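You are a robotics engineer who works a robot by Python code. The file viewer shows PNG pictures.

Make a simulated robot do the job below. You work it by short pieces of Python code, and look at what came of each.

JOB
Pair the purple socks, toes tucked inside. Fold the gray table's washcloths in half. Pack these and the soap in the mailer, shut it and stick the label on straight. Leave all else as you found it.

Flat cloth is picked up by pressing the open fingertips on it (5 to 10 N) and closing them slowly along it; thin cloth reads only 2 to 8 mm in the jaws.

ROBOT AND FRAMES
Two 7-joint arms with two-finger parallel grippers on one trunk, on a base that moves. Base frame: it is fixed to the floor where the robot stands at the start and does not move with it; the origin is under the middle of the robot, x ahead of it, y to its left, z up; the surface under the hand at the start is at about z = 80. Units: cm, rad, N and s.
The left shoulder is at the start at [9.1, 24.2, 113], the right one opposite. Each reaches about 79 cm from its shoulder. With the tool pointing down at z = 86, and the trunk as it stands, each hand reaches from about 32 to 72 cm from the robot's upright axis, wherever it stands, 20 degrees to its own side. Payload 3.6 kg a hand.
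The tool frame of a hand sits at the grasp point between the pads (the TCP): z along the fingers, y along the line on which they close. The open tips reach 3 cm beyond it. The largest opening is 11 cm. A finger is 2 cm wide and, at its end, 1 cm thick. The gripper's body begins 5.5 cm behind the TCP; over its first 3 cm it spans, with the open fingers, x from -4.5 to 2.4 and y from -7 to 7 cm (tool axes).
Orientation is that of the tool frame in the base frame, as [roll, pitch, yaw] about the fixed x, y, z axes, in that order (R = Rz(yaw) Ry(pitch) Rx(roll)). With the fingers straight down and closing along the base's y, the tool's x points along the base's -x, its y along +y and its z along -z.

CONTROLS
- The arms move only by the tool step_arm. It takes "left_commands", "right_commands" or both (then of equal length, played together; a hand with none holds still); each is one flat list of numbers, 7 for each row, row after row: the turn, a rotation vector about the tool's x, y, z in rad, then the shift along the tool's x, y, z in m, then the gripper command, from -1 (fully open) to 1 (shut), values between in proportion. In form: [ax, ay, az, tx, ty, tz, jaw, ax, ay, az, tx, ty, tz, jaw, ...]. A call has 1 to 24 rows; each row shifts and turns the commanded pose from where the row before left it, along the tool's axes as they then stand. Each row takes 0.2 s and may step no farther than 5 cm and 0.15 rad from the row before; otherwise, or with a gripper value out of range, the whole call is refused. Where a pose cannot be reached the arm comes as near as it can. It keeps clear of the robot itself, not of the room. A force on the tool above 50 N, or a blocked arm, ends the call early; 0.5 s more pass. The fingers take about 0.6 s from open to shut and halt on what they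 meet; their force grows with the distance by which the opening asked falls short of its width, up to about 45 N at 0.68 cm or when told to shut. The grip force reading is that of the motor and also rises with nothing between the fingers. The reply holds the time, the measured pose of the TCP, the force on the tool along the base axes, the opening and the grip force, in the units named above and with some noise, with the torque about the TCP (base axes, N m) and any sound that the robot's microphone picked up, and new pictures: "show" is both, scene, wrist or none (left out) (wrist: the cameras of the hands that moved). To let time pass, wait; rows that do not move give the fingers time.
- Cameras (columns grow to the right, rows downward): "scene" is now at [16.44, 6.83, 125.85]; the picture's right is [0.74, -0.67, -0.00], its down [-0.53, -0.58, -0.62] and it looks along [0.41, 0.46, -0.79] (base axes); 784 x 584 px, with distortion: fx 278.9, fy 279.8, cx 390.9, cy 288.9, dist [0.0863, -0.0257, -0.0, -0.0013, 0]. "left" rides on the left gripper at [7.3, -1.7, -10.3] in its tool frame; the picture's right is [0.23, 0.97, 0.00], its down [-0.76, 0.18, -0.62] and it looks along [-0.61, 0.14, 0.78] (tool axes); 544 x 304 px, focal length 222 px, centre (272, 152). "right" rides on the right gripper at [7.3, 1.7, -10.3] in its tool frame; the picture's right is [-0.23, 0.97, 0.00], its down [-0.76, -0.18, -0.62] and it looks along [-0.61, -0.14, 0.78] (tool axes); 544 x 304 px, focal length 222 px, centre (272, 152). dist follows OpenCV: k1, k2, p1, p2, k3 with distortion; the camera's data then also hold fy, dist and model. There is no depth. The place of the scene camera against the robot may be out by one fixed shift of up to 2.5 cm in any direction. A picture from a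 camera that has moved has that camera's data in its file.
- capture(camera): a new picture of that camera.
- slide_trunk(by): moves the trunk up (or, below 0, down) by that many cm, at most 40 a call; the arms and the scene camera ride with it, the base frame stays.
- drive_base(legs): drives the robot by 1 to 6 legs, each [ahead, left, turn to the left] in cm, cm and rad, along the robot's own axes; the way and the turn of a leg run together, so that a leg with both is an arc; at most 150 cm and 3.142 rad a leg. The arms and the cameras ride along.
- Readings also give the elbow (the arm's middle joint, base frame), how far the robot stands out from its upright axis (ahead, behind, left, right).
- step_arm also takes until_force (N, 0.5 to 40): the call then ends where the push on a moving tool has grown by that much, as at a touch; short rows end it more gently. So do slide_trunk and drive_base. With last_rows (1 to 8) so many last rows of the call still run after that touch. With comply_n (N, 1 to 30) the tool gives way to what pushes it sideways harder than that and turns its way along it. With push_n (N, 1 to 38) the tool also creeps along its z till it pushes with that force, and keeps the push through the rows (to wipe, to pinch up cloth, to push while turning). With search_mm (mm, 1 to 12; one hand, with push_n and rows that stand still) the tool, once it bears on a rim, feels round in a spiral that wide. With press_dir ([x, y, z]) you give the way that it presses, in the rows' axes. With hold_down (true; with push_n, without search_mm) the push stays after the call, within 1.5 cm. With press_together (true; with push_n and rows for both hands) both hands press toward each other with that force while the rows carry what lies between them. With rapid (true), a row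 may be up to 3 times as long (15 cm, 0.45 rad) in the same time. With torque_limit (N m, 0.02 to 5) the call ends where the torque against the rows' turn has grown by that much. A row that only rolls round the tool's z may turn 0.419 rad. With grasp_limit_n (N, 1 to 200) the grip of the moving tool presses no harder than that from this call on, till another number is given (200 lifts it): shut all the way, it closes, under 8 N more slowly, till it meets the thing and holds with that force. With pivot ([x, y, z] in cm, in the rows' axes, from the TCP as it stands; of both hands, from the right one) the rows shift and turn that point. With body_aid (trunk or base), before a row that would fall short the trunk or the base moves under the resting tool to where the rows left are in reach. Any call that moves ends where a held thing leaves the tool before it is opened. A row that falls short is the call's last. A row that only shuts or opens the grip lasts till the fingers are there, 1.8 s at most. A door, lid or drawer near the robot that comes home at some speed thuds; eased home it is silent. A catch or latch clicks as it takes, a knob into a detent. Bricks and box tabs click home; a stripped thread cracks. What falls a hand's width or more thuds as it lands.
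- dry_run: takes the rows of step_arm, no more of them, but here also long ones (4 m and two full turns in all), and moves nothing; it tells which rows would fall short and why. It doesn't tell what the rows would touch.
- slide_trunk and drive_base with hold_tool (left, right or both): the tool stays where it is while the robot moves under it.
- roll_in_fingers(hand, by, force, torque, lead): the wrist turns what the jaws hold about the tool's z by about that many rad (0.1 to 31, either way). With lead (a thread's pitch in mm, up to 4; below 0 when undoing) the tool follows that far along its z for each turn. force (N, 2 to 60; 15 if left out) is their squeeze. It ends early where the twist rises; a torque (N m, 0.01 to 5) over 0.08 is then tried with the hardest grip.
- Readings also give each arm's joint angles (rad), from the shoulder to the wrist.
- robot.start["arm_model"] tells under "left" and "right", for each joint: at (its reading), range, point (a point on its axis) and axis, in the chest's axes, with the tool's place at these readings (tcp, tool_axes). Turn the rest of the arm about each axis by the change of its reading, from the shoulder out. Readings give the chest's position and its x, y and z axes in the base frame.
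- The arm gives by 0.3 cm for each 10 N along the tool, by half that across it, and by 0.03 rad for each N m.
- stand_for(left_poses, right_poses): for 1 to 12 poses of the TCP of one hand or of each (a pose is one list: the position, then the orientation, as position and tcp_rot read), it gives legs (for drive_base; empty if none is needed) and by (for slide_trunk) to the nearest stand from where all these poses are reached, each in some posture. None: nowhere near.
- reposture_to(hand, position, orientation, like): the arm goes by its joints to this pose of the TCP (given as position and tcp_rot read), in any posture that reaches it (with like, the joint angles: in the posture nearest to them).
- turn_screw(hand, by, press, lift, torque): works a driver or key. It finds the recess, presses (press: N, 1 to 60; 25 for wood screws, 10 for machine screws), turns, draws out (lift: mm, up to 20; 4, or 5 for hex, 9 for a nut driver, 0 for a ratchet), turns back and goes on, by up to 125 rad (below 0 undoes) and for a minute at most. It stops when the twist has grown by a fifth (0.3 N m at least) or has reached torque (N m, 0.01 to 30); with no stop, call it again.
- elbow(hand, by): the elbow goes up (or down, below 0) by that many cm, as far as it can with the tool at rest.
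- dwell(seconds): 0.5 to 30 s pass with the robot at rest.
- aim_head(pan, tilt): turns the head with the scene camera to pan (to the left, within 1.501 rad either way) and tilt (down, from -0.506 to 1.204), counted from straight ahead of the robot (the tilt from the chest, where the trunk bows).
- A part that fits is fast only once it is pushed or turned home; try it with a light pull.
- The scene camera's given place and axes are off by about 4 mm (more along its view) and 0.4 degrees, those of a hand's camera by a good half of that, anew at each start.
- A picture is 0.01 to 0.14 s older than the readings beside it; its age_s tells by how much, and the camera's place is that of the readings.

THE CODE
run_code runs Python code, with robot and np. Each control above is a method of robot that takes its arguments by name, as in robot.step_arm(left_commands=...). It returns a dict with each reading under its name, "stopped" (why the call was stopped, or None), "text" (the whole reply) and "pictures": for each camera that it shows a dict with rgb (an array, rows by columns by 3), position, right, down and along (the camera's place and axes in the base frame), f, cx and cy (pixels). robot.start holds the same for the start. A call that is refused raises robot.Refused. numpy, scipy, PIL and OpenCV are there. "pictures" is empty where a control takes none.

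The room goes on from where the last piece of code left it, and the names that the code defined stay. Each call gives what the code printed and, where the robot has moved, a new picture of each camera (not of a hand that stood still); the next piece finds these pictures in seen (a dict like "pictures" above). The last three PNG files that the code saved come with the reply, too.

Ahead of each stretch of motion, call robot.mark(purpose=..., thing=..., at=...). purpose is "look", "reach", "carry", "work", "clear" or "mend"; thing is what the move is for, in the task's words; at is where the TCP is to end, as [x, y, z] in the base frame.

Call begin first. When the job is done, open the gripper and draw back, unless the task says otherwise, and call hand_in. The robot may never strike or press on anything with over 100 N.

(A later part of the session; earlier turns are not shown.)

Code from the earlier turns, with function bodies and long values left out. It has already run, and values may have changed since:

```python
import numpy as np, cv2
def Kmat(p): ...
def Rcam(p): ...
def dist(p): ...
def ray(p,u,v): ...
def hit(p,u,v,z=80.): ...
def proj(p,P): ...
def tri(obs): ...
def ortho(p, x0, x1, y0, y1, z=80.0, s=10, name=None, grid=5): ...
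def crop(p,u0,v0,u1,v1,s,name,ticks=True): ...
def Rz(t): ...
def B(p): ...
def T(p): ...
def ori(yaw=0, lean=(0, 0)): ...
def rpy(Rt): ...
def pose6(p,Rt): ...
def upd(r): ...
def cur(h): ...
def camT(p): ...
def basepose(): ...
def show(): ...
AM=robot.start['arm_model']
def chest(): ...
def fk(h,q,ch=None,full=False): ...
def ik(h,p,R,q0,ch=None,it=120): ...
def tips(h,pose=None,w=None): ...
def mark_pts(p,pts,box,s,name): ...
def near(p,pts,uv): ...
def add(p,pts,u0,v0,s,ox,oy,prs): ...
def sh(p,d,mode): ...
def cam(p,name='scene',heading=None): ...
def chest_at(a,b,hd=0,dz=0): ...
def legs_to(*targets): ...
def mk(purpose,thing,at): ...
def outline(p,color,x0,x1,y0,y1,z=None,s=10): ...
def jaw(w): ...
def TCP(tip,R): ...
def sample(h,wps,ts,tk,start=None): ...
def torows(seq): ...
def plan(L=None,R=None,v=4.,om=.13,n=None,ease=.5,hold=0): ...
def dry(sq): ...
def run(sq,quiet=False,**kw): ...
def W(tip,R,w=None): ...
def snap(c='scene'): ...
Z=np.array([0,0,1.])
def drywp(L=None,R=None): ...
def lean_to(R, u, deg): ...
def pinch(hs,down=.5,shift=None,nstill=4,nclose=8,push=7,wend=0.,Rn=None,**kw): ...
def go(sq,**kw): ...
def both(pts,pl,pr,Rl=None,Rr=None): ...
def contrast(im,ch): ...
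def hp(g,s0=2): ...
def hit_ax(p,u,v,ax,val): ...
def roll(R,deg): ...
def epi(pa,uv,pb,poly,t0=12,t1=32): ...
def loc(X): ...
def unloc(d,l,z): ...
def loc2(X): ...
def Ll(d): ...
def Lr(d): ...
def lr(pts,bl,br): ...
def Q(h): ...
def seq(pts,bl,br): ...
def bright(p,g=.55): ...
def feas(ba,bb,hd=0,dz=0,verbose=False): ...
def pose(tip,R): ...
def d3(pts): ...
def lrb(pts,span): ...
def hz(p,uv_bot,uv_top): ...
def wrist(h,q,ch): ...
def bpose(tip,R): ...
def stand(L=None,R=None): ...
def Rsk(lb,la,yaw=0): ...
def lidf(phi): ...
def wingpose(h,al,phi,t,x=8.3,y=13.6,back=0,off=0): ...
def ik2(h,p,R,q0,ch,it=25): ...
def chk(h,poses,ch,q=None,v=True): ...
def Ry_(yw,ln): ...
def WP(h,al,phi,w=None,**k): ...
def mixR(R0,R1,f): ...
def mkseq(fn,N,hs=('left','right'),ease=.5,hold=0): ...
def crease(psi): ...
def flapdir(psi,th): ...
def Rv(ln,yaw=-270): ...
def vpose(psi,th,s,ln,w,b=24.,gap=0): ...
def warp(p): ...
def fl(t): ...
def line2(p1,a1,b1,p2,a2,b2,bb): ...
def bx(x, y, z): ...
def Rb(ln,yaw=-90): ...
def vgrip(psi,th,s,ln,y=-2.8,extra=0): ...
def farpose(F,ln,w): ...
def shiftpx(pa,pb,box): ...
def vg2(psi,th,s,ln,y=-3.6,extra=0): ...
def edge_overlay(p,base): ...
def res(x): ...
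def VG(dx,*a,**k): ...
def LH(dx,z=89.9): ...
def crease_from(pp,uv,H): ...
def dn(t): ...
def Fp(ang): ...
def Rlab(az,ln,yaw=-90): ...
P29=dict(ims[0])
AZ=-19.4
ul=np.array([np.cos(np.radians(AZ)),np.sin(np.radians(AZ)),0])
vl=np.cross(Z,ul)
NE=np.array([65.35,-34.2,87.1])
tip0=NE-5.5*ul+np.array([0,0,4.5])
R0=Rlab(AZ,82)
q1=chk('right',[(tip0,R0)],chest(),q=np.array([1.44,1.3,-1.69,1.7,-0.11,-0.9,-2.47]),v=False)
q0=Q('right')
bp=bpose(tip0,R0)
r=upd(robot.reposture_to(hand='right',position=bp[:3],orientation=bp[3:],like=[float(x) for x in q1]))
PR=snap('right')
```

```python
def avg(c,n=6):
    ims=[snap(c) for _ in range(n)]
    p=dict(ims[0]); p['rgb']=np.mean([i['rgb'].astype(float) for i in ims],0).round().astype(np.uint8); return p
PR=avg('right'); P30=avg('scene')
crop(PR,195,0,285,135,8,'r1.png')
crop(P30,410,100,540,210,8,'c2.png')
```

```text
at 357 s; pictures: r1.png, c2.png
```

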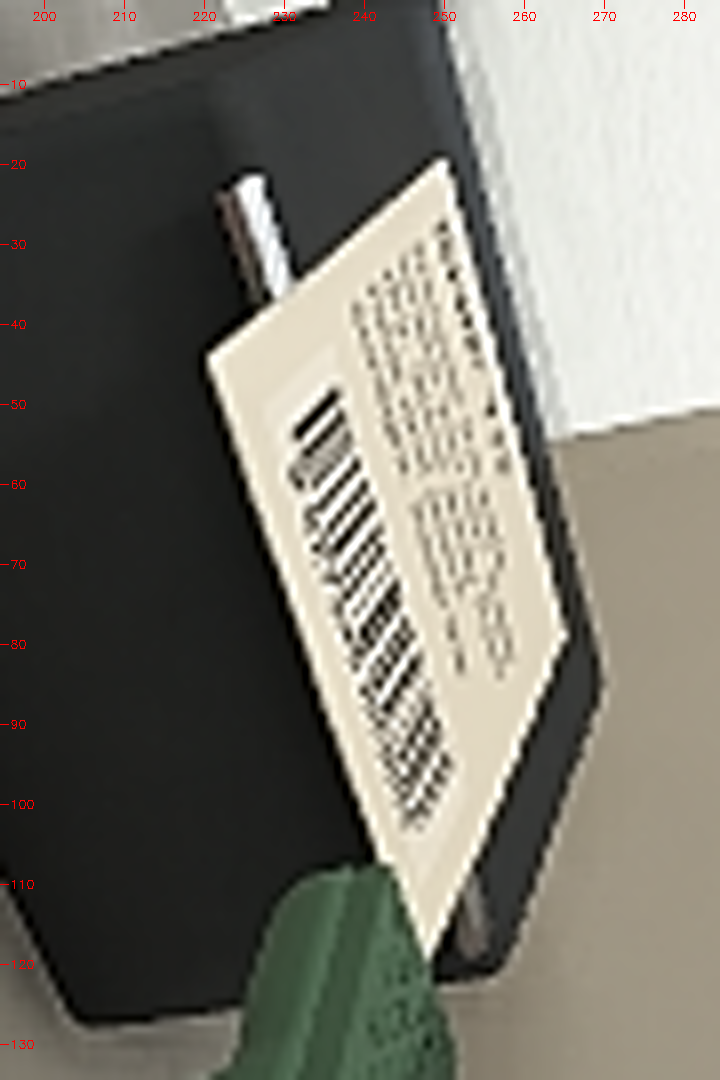

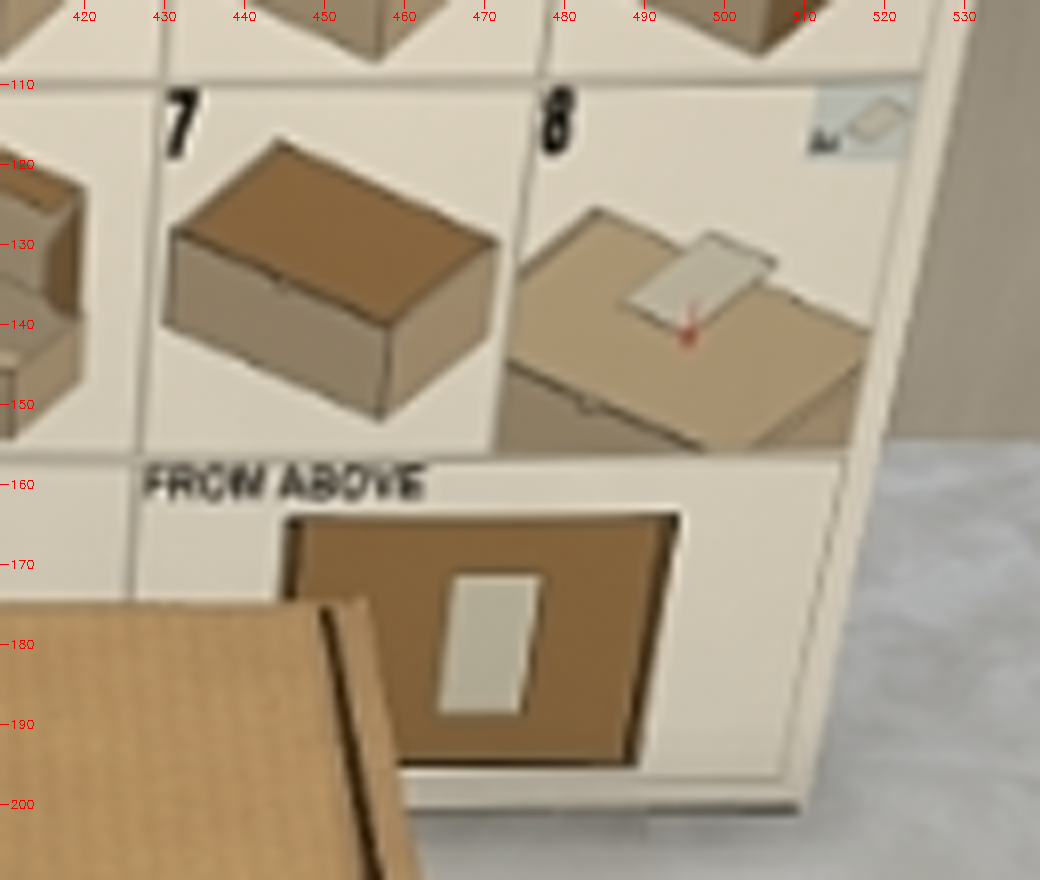

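```python
wc=[(220.2,43.8),(247.9,120.3),(265.4,78.8),(249.9,18.9)]
sc=[(659.0,190.3),(704.0,199.3),(696.3,166.7),(655.6,159.3)]
cs=[]
for w_,s_ in zip(wc,sc):
    X,e=tri([(PR,*w_),(P29,*s_)]); cs.append(X); print(X.round(2),np.round(e,2),'| z87.1',hit(PR,*w_,87.1).round(2))
cs=np.array(cs); print([np.linalg.norm(cs[i]-cs[(i+1)%4]).round(2) for i in range(4)])
# planar fit with the wrist camera alone
from scipy.optimize import least_squares
def corners(x,Lg=11.4,Wd=7.6):
    u=np.array([np.cos(x[3]),np.sin(x[3]),0]); v=np.cross(Z,u); c=x[:3]
    return np.array([c+v*Wd/2,c-v*Wd/2,c-v*Wd/2+u*Lg,c+v*Wd/2+u*Lg])
s=least_squares(lambda x:(proj(PR,corners(x))-np.array(wc)).ravel(),[65.3,-34.2,87.1,-.34]); print(s.x.round(2),np.degrees(s.x[3]),s.fun.round(1))
s2=least_squares(lambda x:np.r_[(proj(PR,corners(x,x[4],x[5]))-np.array(wc)).ravel(),(proj(P29,corners(x,x[4],x[5]))-np.array(sc)).ravel()],[65.3,-34.2,87.1,-.34,11.4,7.6]); print(s2.x.round(2),np.degrees(s2.x[3]),s2.fun.round(1))
for uv in[(226.5,21.3),(224,22),(221.5,23.2),(255.5,118)]:
    for z in (87.0,86.7,86.4):
        h_=hit(PR,*uv,z); print(uv,z,h_.round(2),'along',((h_-s.x[:3])@ul).round(2),'side',((h_-s.x[:3])@vl).round(2))
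```

```text
[ 66.26 -30.25  87.44] [0.1 0.1] | z87.1 [ 67.17 -30.81  87.1 ]
[ 62.53 -35.65  88.33] [0.17 0.17] | z87.1 [ 64.91 -38.14  87.1 ]
[ 74.03 -40.76  87.6 ] [0.02 0.02] | z87.1 [ 75.62 -42.05  87.1 ]
[ 77.22 -34.32  87.28] [0.06 0.06] | z87.1 [ 78.01 -34.74  87.1 ]
[np.float64(6.62), np.float64(12.6), np.float64(7.2), np.float64(11.7)]
[ 66.1  -34.51  87.06  -0.35] -19.80694766260234 [ 0.7 -0.2 -0.6  0.4 -0.4 -0.2 -0.  -0. ]
[ 65.29 -33.87  87.41  -0.35  11.02   7.32] -19.86181507754281 [-0.  -0.3 -0.9  1.3 -0.5  0.  -0.1 -0.3  0.8 -1.1 -0.5 -1.4 -0.4 -0.2
  0.8  0.1]
(226.5, 21.3) 87.0 [ 70.75 -30.92  87.  ] along 3.2 side 4.92
(226.5, 21.3) 86.7 [ 71.52 -31.28  86.7 ] along 4.04 side 4.84
(226.5, 21.3) 86.4 [ 72.28 -31.65  86.4 ] along 4.88 side 4.75
(224, 22) 87.0 [ 70.13 -30.63  87.  ] along 2.51 side 4.99
(224, 22) 86.7 [ 70.87 -30.98  86.7 ] along 3.32 side 4.91
(224, 22) 86.4 [ 71.61 -31.33  86.4 ] along 4.14 side 4.82
(221.5, 23.2) 87.0 [ 69.49 -30.38  87.  ] along 1.82 side 5.02
(221.5, 23.2) 86.7 [ 70.2  -30.72  86.7 ] along 2.61 side 4.94
(221.5, 23.2) 86.4 [ 70.92 -31.06  86.4 ] along 3.4 side 4.85
(255.5, 118) 87.0 [ 67.02 -40.33  87.  ] along 2.8 side -5.19
(255.5, 118) 86.7 [ 67.64 -41.04  86.7 ] along 3.62 side -5.66
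(255.5, 118) 86.4 [ 68.27 -41.76  86.4 ] along 4.45 side -6.12
at 357 s; pictures: none, as the robot has not moved
```

```python
AZ=-19.8
ul=np.array([np.cos(np.radians(AZ)),np.sin(np.radians(AZ)),0]); vl=np.cross(Z,ul)
NE=np.array([65.9,-34.4,87.15]); R1=Rlab(AZ,84)
PR0=PR
go(plan(R=[W(NE-3*ul+[0,0,1.0],R1,3.0),W(NE-0.3*ul+[0,0,0.15],R1,2.8)],v=2.0,hold=1),until_force=8)
PR=avg('right'); crop(PR,170,0,400,200,5,'r1.png')
```

```text
right tip [ 65.68 -34.28  87.34] err [0.07 0.02 0.05] 0.003 F [ 0.7  0.5 -0.5] w 2.91 g 0.1 el [ 20. -29. 104.]
  rows 5 t 360.9 stopped None ["right joints allow a turn about the tool's z of: [6.283, -1.222]"]
at 361 s; pictures: scene, right, r1.png
```

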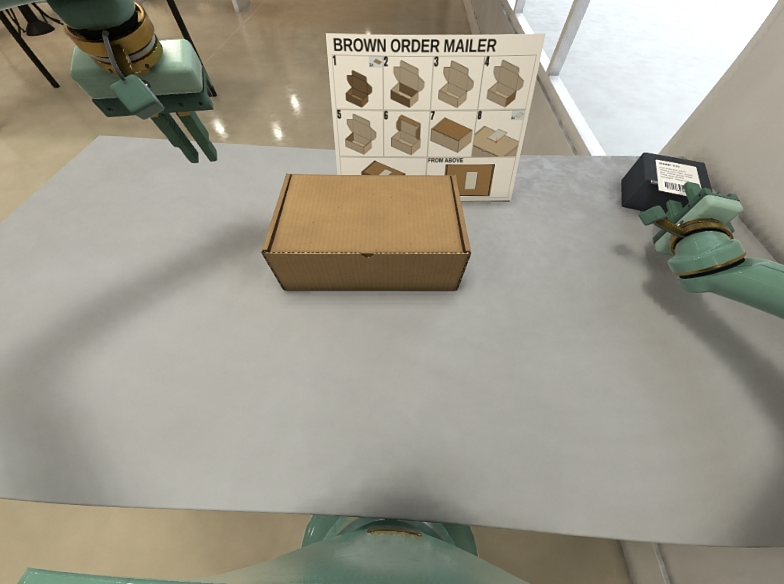

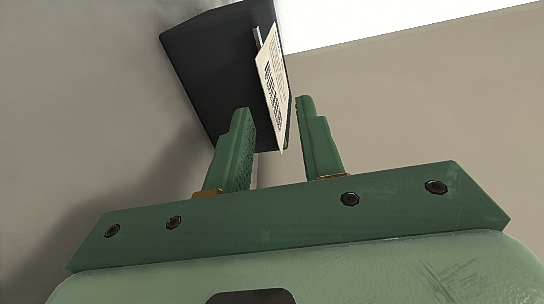

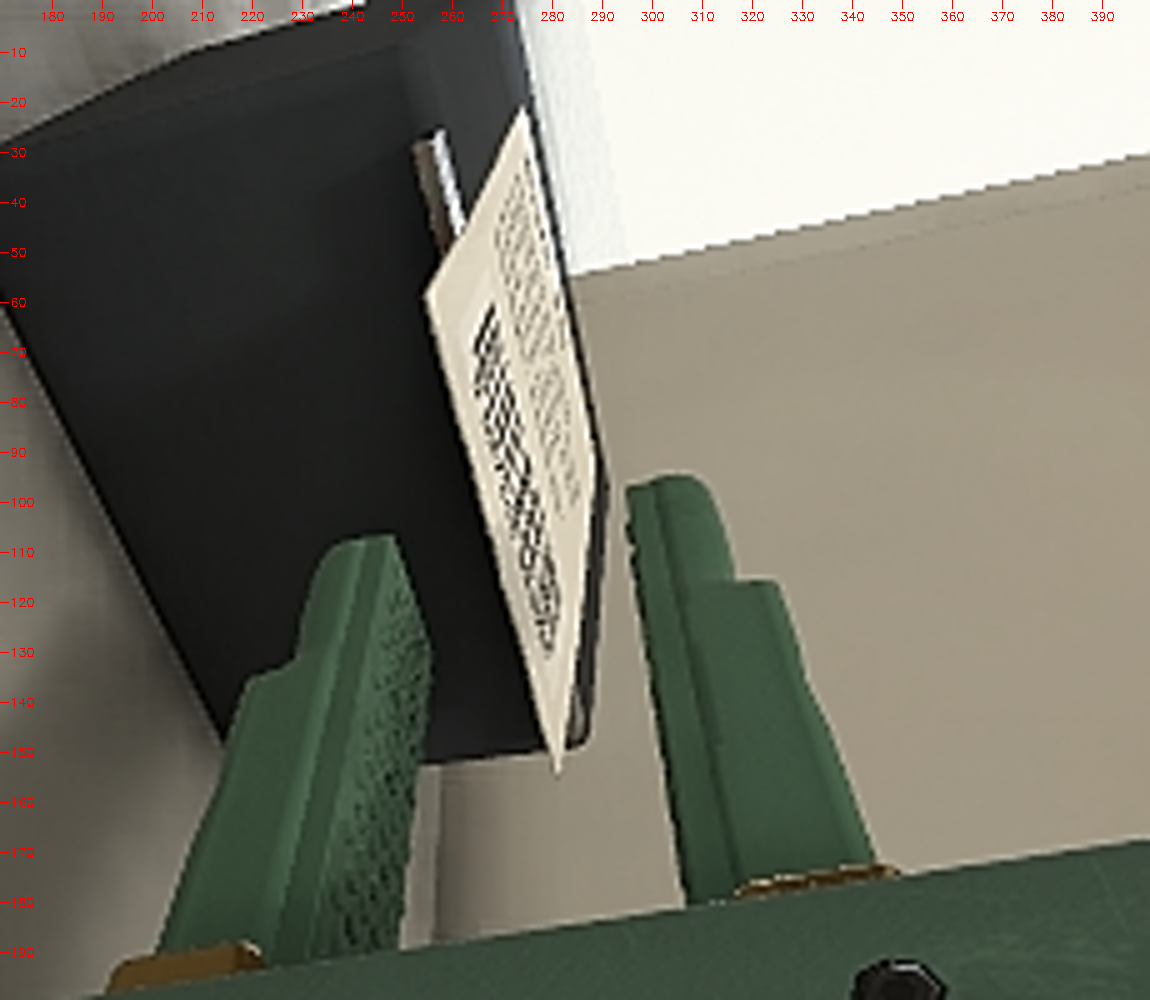

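```python
PR1=PR
wc1=[(254.2,58.3),(281.0,154.8),(288.7,91.0),(274.3,20.3)]
cs=[]
for w_,s_ in zip(wc,wc1):
    X,e=tri([(PR0,*w_),(PR1,*s_)]); cs.append(X); print(X.round(2),np.round(e,2))
cs=np.array(cs); print([np.linalg.norm(cs[i]-cs[(i+1)%4]).round(2) for i in range(4)])
s2=least_squares(lambda x:np.r_[(proj(PR0,corners(x,x[4],x[5]))-np.array(wc)).ravel(),(proj(PR1,corners(x,x[4],x[5]))-np.array(wc1)).ravel()],[65.3,-34.2,87.1,-.34,11.4,7.6]); print(s2.x.round(2),np.degrees(s2.x[3]),s2.fun.round(1))
for a_,b_ in[((226.5,21.0),(258,25.3)),((221.5,23.2),(252,28.5)),((224,22),(255.5,27))]:
    X,e=tri([(PR0,*a_),(PR1,*b_)]); print('bar',X.round(2),np.round(e,2),((X-s2.x[:3])@ul).round(2))
# fingertip corners as the camera's data place them
p,Rr=cur('right')
for c in[(1,1.455,3),(1,-1.455,3),(-1,-1.455,3)]: print(c,proj(PR1,p+Rr@np.array(c)).round(1))
```

```text
[ 67.37 -30.89  87.03] [0.03 0.03]
[ 64.9  -38.15  87.08] [0.03 0.03]
[ 75.87 -42.13  87.1 ] [0.12 0.12]
[ 77.69 -34.52  87.22] [0.06 0.06]
[np.float64(7.67), np.float64(11.67), np.float64(7.82), np.float64(10.94)]
[ 66.11 -34.49  87.06  -0.35  11.71   7.62] -19.83981050898409 [ 0.6 -0.6 -0.6  0.4 -0.1 -1.   0.5 -0.7  0.5  0.2 -0.2  0.2 -0.8  0.7
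 -0.5  0.5]
bar [ 70.38 -30.68  87.18] [0.04 0.04] 2.72
bar [ 69.89 -30.53  86.85] [0.04 0.04] 2.22
bar [ 69.96 -30.52  87.08] [0.03 0.03] 2.27
(1, 1.455, 3) [[291.4  98.4]]
(1, -1.455, 3) [[247.9 107.7]]
(-1, -1.455, 3) [[256.  132.4]]
at 361 s; pictures: none, as the robot has not moved
```

```python
NE=np.array([66.12,-34.5,87.06])
tg=NE+1.8*ul+[0,0,-0.05]
go(plan(R=[W(tg,R1,2.0)],v=0.9,hold=0),until_force=4)
r=run(plan(R=[W(tg,R1,0)],n=1,hold=3),grasp_limit_n=30)
PR=avg('right'); crop(PR,170,0,400,200,5,'r1.png')
```

```text
right tip [ 67.81 -35.1   87.03] err [0.   0.01 0.03] 0.003 F [ 0.6  0.5 -0.5] w 1.92 g 0.1 el [ 22. -27. 104.]
  rows 3 t 362.3 stopped None ["right joints allow a turn about the tool's z of: [6.283, -1.396]"]
  right tip [ 67.83 -35.1   87.19] err [0.01 0.02 0.17] 0.008 F [-1.2  0.6  3.9] w 0.0 g 45.1 el [ 22. -27. 104.]
  rows 4 t 363.3 stopped None ["right joints allow a turn about the tool's z of: [6.283, -1.396]"]
at 363 s; pictures: scene, right, r1.png
```

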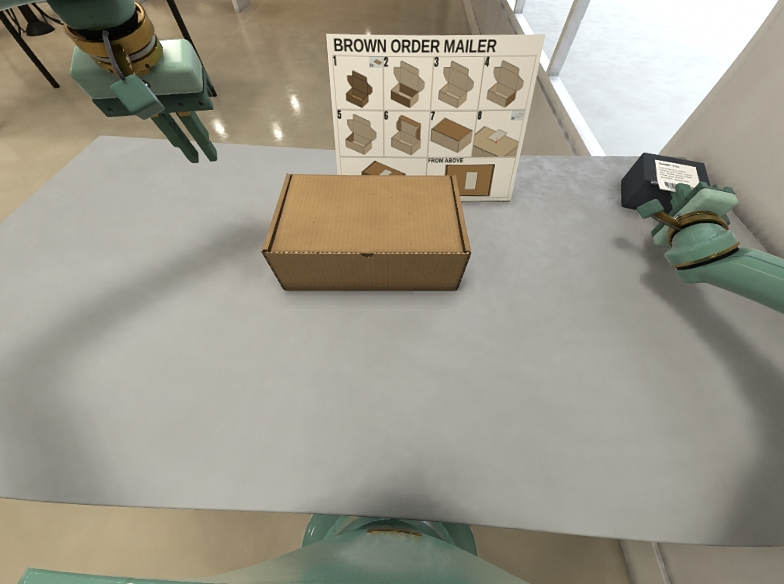

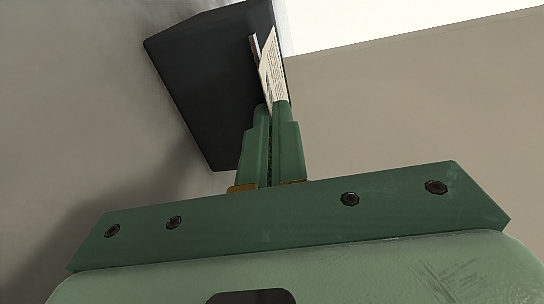

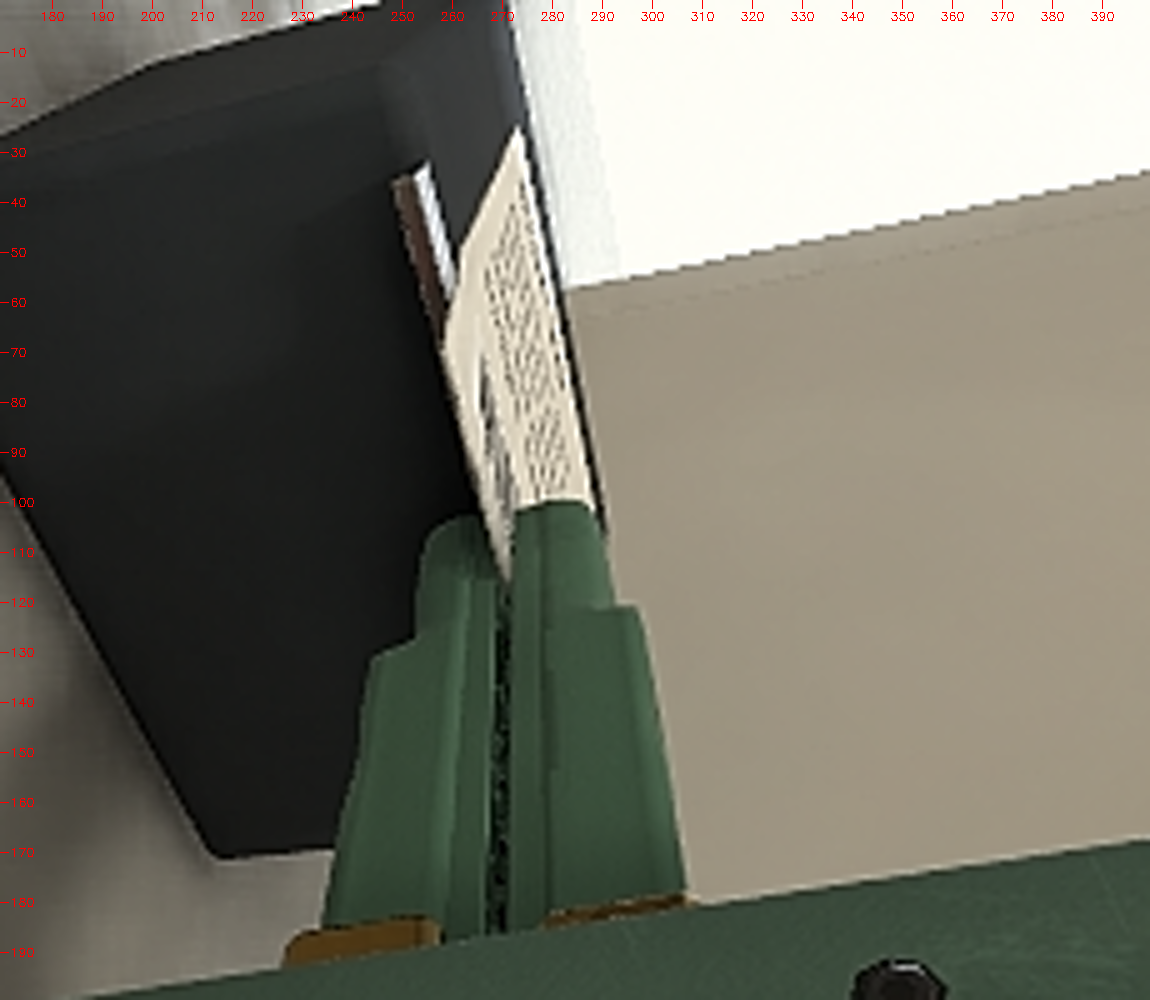

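```python
mk('work','label',TCP(tg-2.5*ul+[0,0,4],R1))
go(plan(R=[W(tg-0.4*ul+[0,0,1.5],R1,0),W(tg-2.5*ul+[0,0,4],R1,0)],v=0.8),until_force=9)
PR=avg('right'); crop(PR,130,0,360,200,5,'r1.png')
P31=avg('scene'); crop(P31,610,130,770,250,7,'c1.png')
```

```text
right tip [ 65.46 -34.27  90.81] err [ 0.   -0.01 -0.18] 0.007 F [0.7 0.7 0.1] w 0.0 g 44.9 el [ 19. -30. 106.]
  rows 6 t 365.5 stopped None ["right joints allow a turn about the tool's z of: [6.283, -1.222]"]
at 365 s; pictures: scene, right, r1.png, c1.png
```

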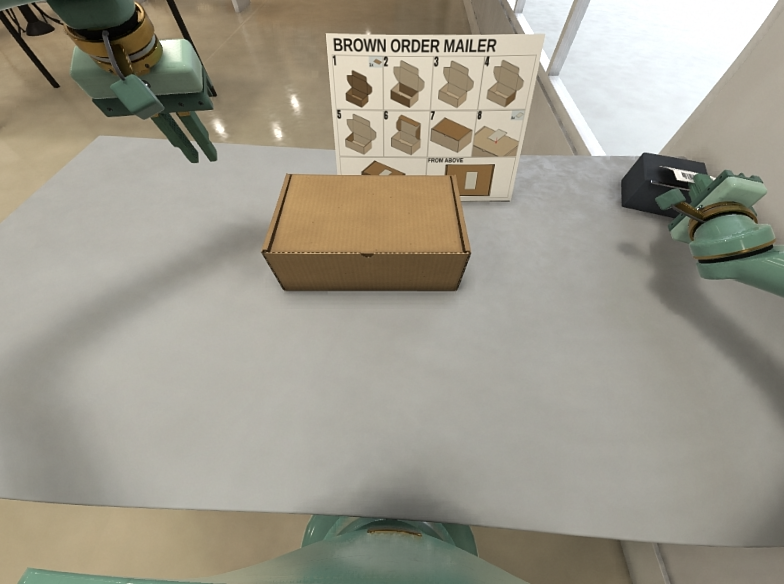

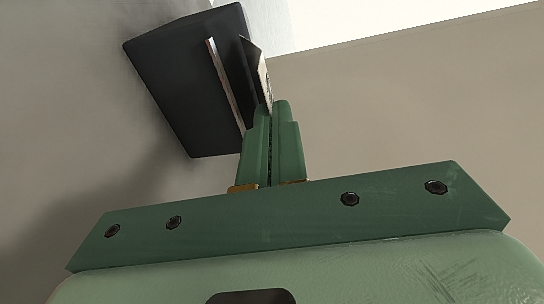

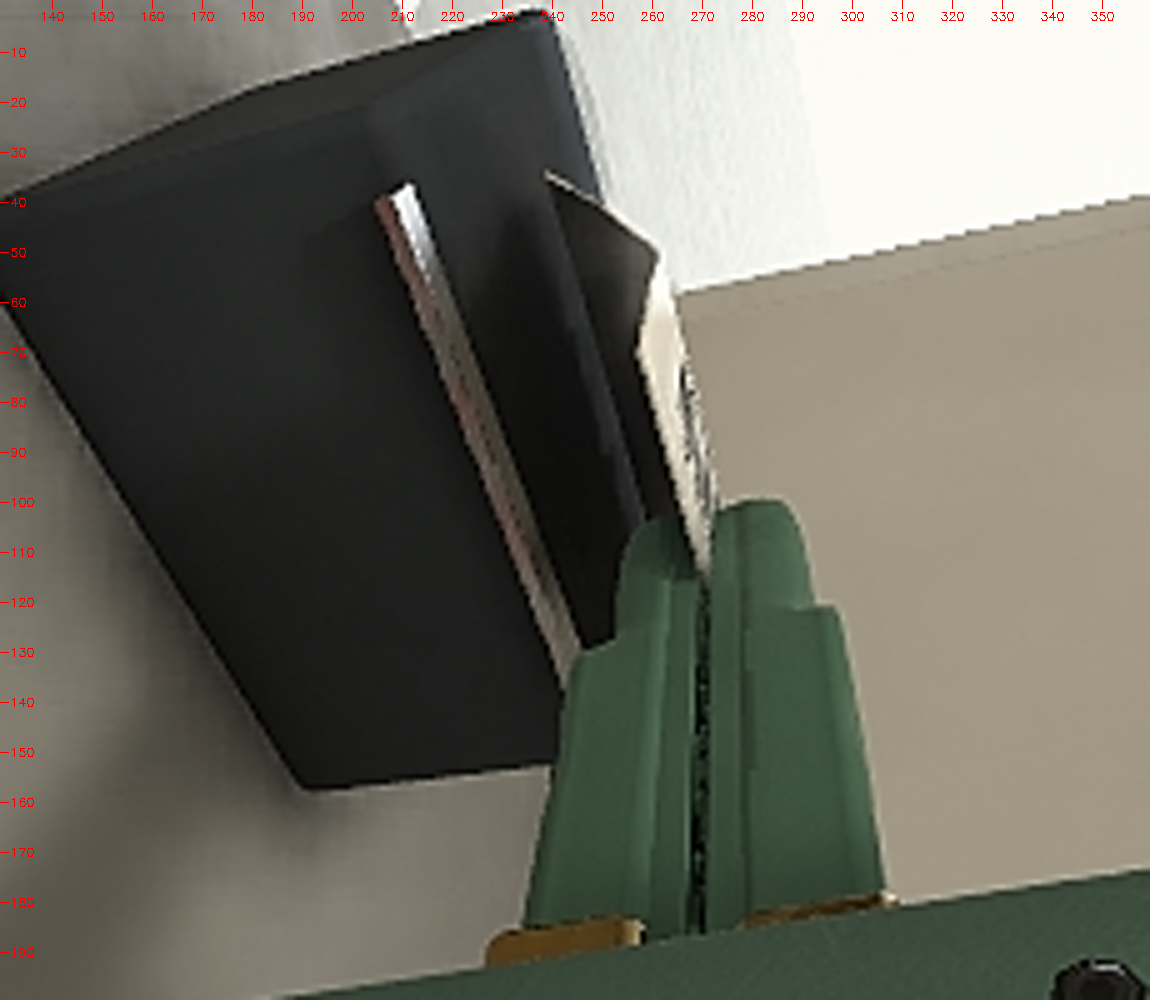

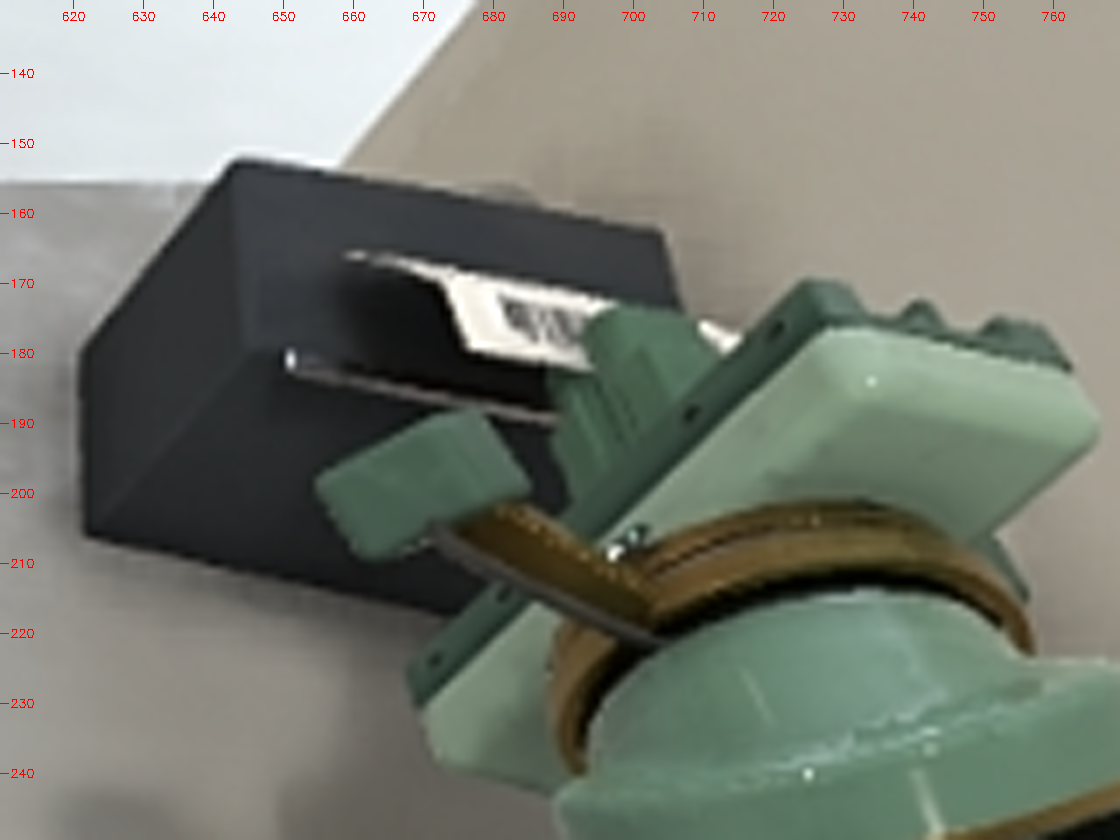

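```python
crop(P31,250,160,485,270,5,'c1.png')
_=ortho(P31,40,70,5,50,z=91.2,s=24,name='o1.png',grid=2)
for ln in (84,76,68,60):
    print(ln)
    chk('right',[((60,-28,98),Rlab(-15,84)),((54,-10,101),Rlab(-8,(84+ln)/2)),((52,10,101),Rlab(0,ln)),((51.5,25,100),Rlab(3,ln)),((50.7,25,93),Rlab(3,ln)),((46,25,93),Rlab(3,ln)),((41,24,95),Rlab(3,ln))],chest())
print(AM['right']['range'])
```

```text
84
   right [ 60 -28  98] e 0.0 0.0 q [ 1.53  1.3  -1.69  1.79 -0.09 -0.92 -2.54] marg 0.47 6 d 42.1 el [ 14. -33. 110.]
   right [ 54 -10 101] e 0.0 0.0 q [ 1.58  1.16 -1.72  2.26  0.21 -1.5  -2.53] marg 0.25 3 d 30.9 el [ 18. -31. 110.]
   right [ 52  10 101] e 0.0 0.0 q [ 1.54  0.59 -1.69  2.22  0.48 -2.03 -2.38] marg 0.29 3 d 31.9 el [ 30. -19. 106.]
   right [ 51.5  25.  100. ] e 0.0 0.0 q [ 1.49  0.12 -1.67  1.89  0.56 -2.15 -2.34] marg 0.52 1 d 39.8 el [ 33.  -5. 104.]
   right [50.7 25.  93. ] e 0.0 0.0 q [ 1.39  0.11 -1.79  1.81  0.41 -2.11 -2.26] marg 0.51 1 d 41.8 el [ 32.  -4. 101.]
   right [46 25 93] e 0.0 0.0 q [ 1.25  0.11 -1.73  1.93  0.37 -2.28 -2.28] marg 0.51 1 d 39.1 el [30. -4. 97.]
   right [41 24 95] e 0.0 0.0 q [ 1.08  0.12 -1.64  2.1   0.3  -2.43 -2.4 ] marg 0.41 3 d 34.9 el [27. -5. 93.]
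76
   right [ 60 -28  98] e 0.0 0.0 q [ 1.53  1.3  -1.69  1.79 -0.09 -0.92 -2.54] marg 0.47 6 d 42.1 el [ 14. -33. 110.]
   right [ 54 -10 101] e 0.0 0.0 q [ 1.64  1.16 -1.74  2.27  0.33 -1.49 -2.58] marg 0.24 3 d 30.7 el [ 18. -31. 111.]
   right [ 52  10 101] e 0.0 0.0 q [ 1.64  0.59 -1.68  2.24  0.72 -2.01 -2.38] marg 0.28 3 d 31.5 el [ 30. -19. 109.]
   right [ 51.5  25.  100. ] e 0.0 0.0 q [ 1.6   0.12 -1.67  1.91  0.81 -2.15 -2.3 ] marg 0.52 1 d 39.5 el [ 34.  -5. 107.]
   right [50.7 25.  93. ] e 0.0 0.0 q [ 1.49  0.1  -1.79  1.84  0.65 -2.1  -2.23] marg 0.51 1 d 40.9 el [ 33.  -4. 104.]
   right [46 25 93] e 0.0 0.0 q [ 1.34  0.1  -1.72  1.97  0.65 -2.33 -2.21] marg 0.5 1 d 38.1 el [ 32.  -4. 100.]
   right [41 24 95] e 0.0 0.0 q [ 1.1   0.1  -1.56  2.14  0.54 -2.53 -2.36] marg 0.33 5 d 33.9 el [28. -4. 93.]
68
   right [ 60 -28  98] e 0.0 0.0 q [ 1.53  1.3  -1.69  1.79 -0.09 -0.92 -2.54] marg 0.47 6 d 42.1 el [ 14. -33. 110.]
   right [ 54 -10 101] e 0.0 0.0 q [ 1.71  1.16 -1.75  2.27  0.45 -1.47 -2.62] marg 0.24 3 d 30.6 el [ 18. -31. 112.]
   right [ 52  10 101] e 0.0 0.0 q [ 1.75  0.59 -1.69  2.22  0.93 -1.96 -2.39] marg 0.29 3 d 31.9 el [ 31. -19. 112.]
   right [ 51.5  25.  100. ] e 0.0 0.0 q [ 1.71  0.12 -1.67  1.9   1.01 -2.09 -2.3 ] marg 0.52 1 d 39.8 el [ 34.  -5. 111.]
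   right [50.7 25.  93. ] e 0.0 0.0 q [ 1.59  0.1  -1.79  1.86  0.86 -2.05 -2.23] marg 0.5 1 d 40.6 el [ 34.  -4. 107.]
   right [46 25 93] e 0.0 0.0 q [ 1.51  0.09 -1.76  1.99  0.95 -2.31 -2.1 ] marg 0.49 1 d 37.7 el [ 33.  -4. 104.]
   right [41 24 95] e 0.0 0.0 q [ 1.21  0.09 -1.54  2.16  0.96 -2.7  -2.14] marg 0.16 5 d 33.5 el [30. -4. 96.]
60
   right [ 60 -28  98] e 0.0 0.0 q [ 1.53  1.3  -1.69  1.79 -0.09 -0.92 -2.54] marg 0.47 6 d 42.1 el [ 14. -33. 110.]
   right [ 54 -10 101] e 0.0 0.0 q [ 1.77  1.16 -1.77  2.27  0.57 -1.46 -2.67] marg 0.24 3 d 30.7 el [ 18. -31. 113.]
   right [ 52  10 101] e 0.0 0.0 q [ 1.83  0.59 -1.68  2.18  1.13 -1.88 -2.45] marg 0.33 3 d 32.9 el [ 31. -19. 114.]
   right [ 51.5  25.  100. ] e 0.0 0.0 q [ 1.81  0.12 -1.67  1.86  1.19 -1.99 -2.34] marg 0.52 1 d 40.5 el [ 34.  -5. 114.]
   right [50.7 25.  93. ] e 0.0 0.0 q [ 1.69  0.1  -1.78  1.85  1.03 -1.95 -2.27] marg 0.5 1 d 40.9 el [ 34.  -4. 110.]
   right [46 25 93] e 0.0 0.0 q [ 1.65  0.08 -1.78  1.98  1.15 -2.19 -2.09] marg 0.48 1 d 37.8 el [ 34.  -4. 109.]
   right [41 24 95] e 0.0 0.0 q [ 1.81  0.03 -1.85  2.16  1.43 -2.37 -1.76] marg 0.36 3 d 33.6 el [ 34.  -2. 113.]
[[-1.15192, 2.96706], [-0.40143, 2.56563], [-2.56563, 2.56563], [0.03491, 2.51327], [-2.86234, 2.86234], [-2.86234, 2.86234], [-3.00197, 3.00197]]
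at 365 s; pictures: c1.png, o1.png
```

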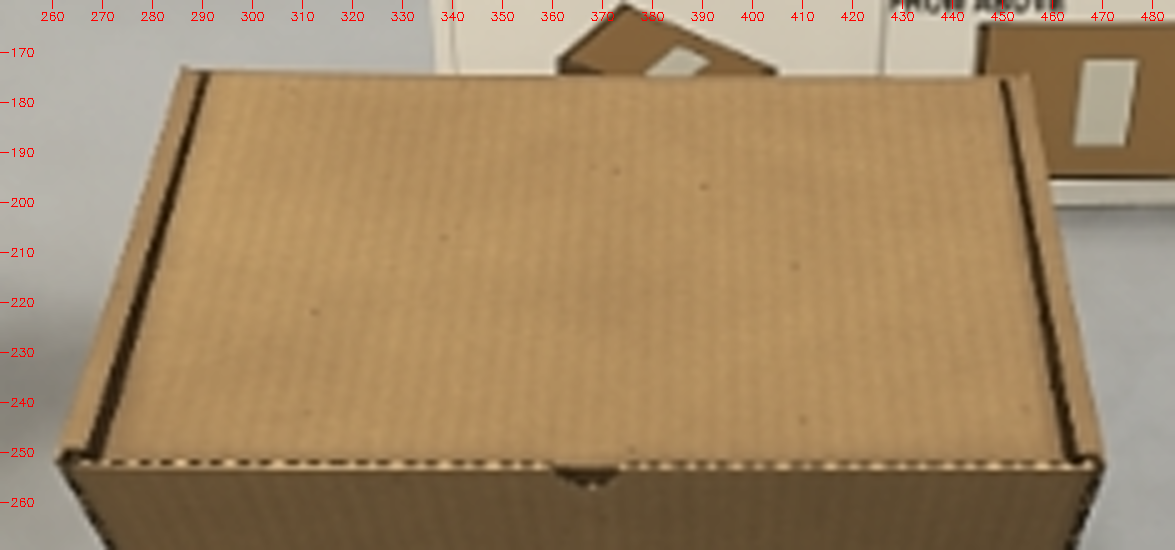

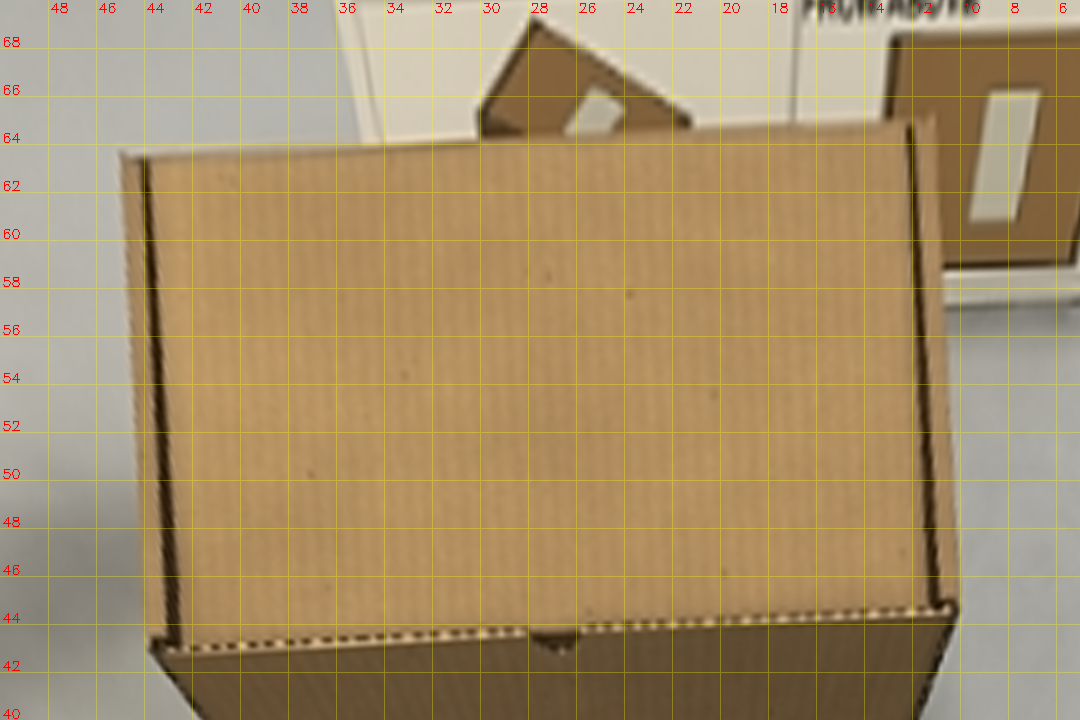

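```python
YB=2.85
ub=np.array([np.cos(np.radians(YB)),np.sin(np.radians(YB)),0]); vb=np.cross(Z,ub)
CB=np.array([54.05,27.5,91.2]); CL=CB-2.05*vb
R2=Rlab(YB,78); t2=CL-2.5*ub+[0,0,8.8]
mk('carry','label',TCP(CL-3.9*ub+[0,0,2.2],R2))
go(plan(R=[W((61,-29,97.5),Rlab(-16,84),0),W((55,-10,101.5),Rlab(-8,81),0),W((52.5,10,101.5),Rlab(0,78),0),W(t2,R2,0)],v=3.6,om=.1,hold=2))
PR=avg('right'); crop(PR,130,0,360,200,5,'r1.png')
P32=avg('scene'); crop(P32,300,130,460,290,6,'c1.png')
PL=avg('left'); crop(PL,0,0,544,304,2,'l1.png')
```

```text
right tip [51.46 25.35 99.81] err [-0.2   0.02 -0.2 ] 0.005 F [ 0.6  0.3 -0.2] w 0.0 g 44.6 el [ 33.  -4. 102.]
  rows 20 t 369.6 stopped None ["right joints allow a turn about the tool's z of: [3.316, -1.396]"]
at 370 s; pictures: scene, right, r1.png, c1.png, l1.png
```

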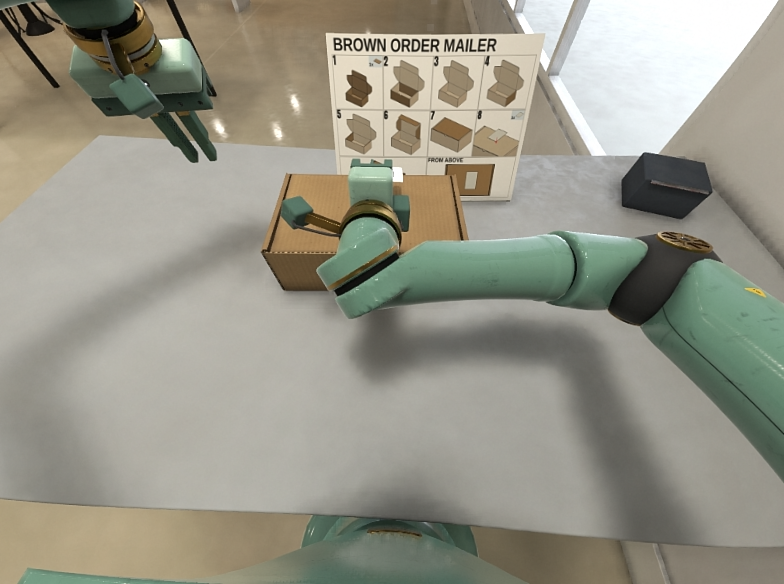

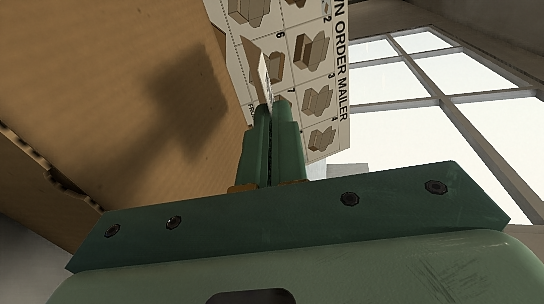

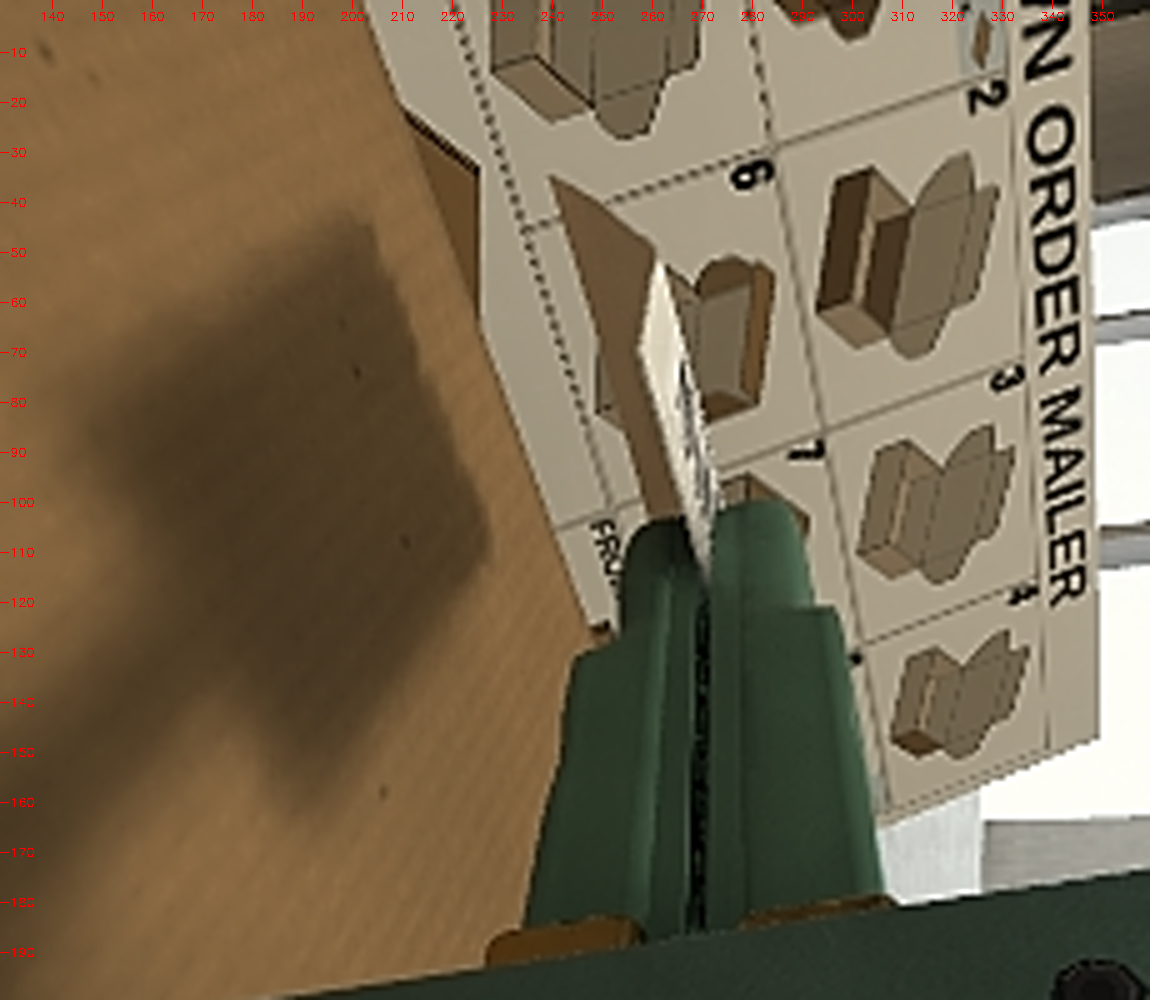

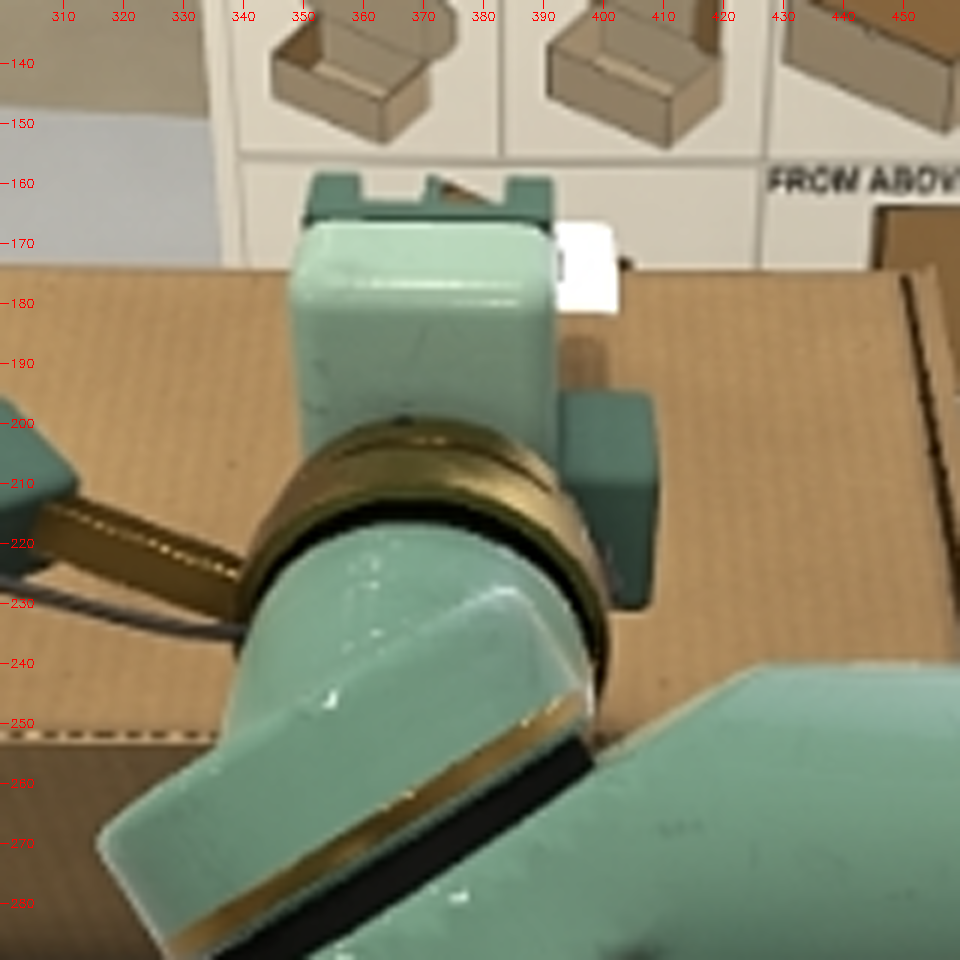

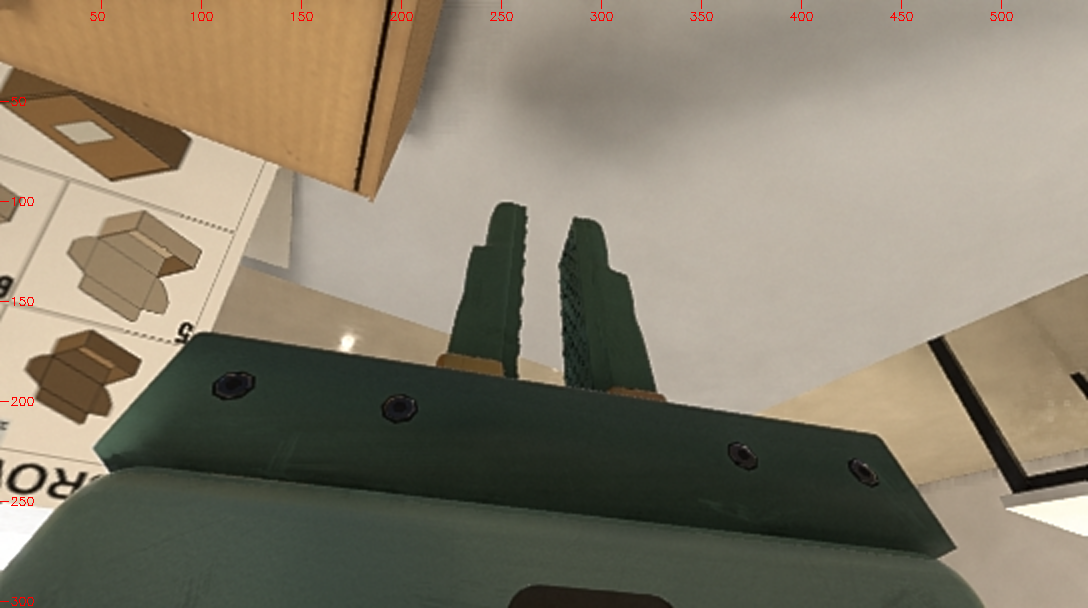

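```python
def hitplane(p,u,v,o,n):
    d=ray(p,u,v); c=np.array(p['position'],float); return c+d*((o-c)@n)/(d@n)
p,Rr=cur('right')
for uv in[(257.3,69),(260.7,50.2),(250.5,41.5),(239.6,34.2)]:
    X=hitplane(PR,*uv,p+3.81*Rr[:,0],Rr[:,0]); print(uv,'tool',(Rr.T@(X-p)).round(2),'tab',X.round(2))
for uv in[(203,0),(210,21),(225.5,65),(247.5,125)]:
    print('back edge',hit(PR,*uv,91.2).round(2))
crop(PR,0,100,140,280,6,'r2.png')
print(hit(P32,402.3,181.3,99.81+1.8*.2).round(2),hit(P32,401.3,166.5,99.81-2*.2).round(2))
print(chest())
```

```text
(257.3, 69) tool [3.81 0.07 1.23] tab [ 49.55  29.07 100.23]
(260.7, 50.2) tool [3.81 0.1  4.79] tab [53.05 29.24 99.54]
(250.5, 41.5) tool [ 3.81 -0.84  8.11] tab [56.1  29.39 97.95]
(239.6, 34.2) tool [ 3.81 -2.21 12.36] tab [59.98 29.58 95.75]
back edge [64.15 32.87 91.2 ]
back edge [64.16 30.94 91.2 ]
back edge [64.41 26.17 91.2 ]
back edge [65.13 17.27 91.2 ]
[ 49.79  21.55 100.17] [54.52 21.83 99.41]
(array([  1.31057831,  20.28225048, 113.38      ]), array([[ 9.79872264e-01, -2.03829630e-04,  1.99720421e-01],
       [ 1.91283562e-04,  1.00001798e+00, -5.82900125e-05],
       [-1.99700000e-01,  1.00000000e-04,  9.79900000e-01]]))
at 370 s; pictures: r2.png
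```

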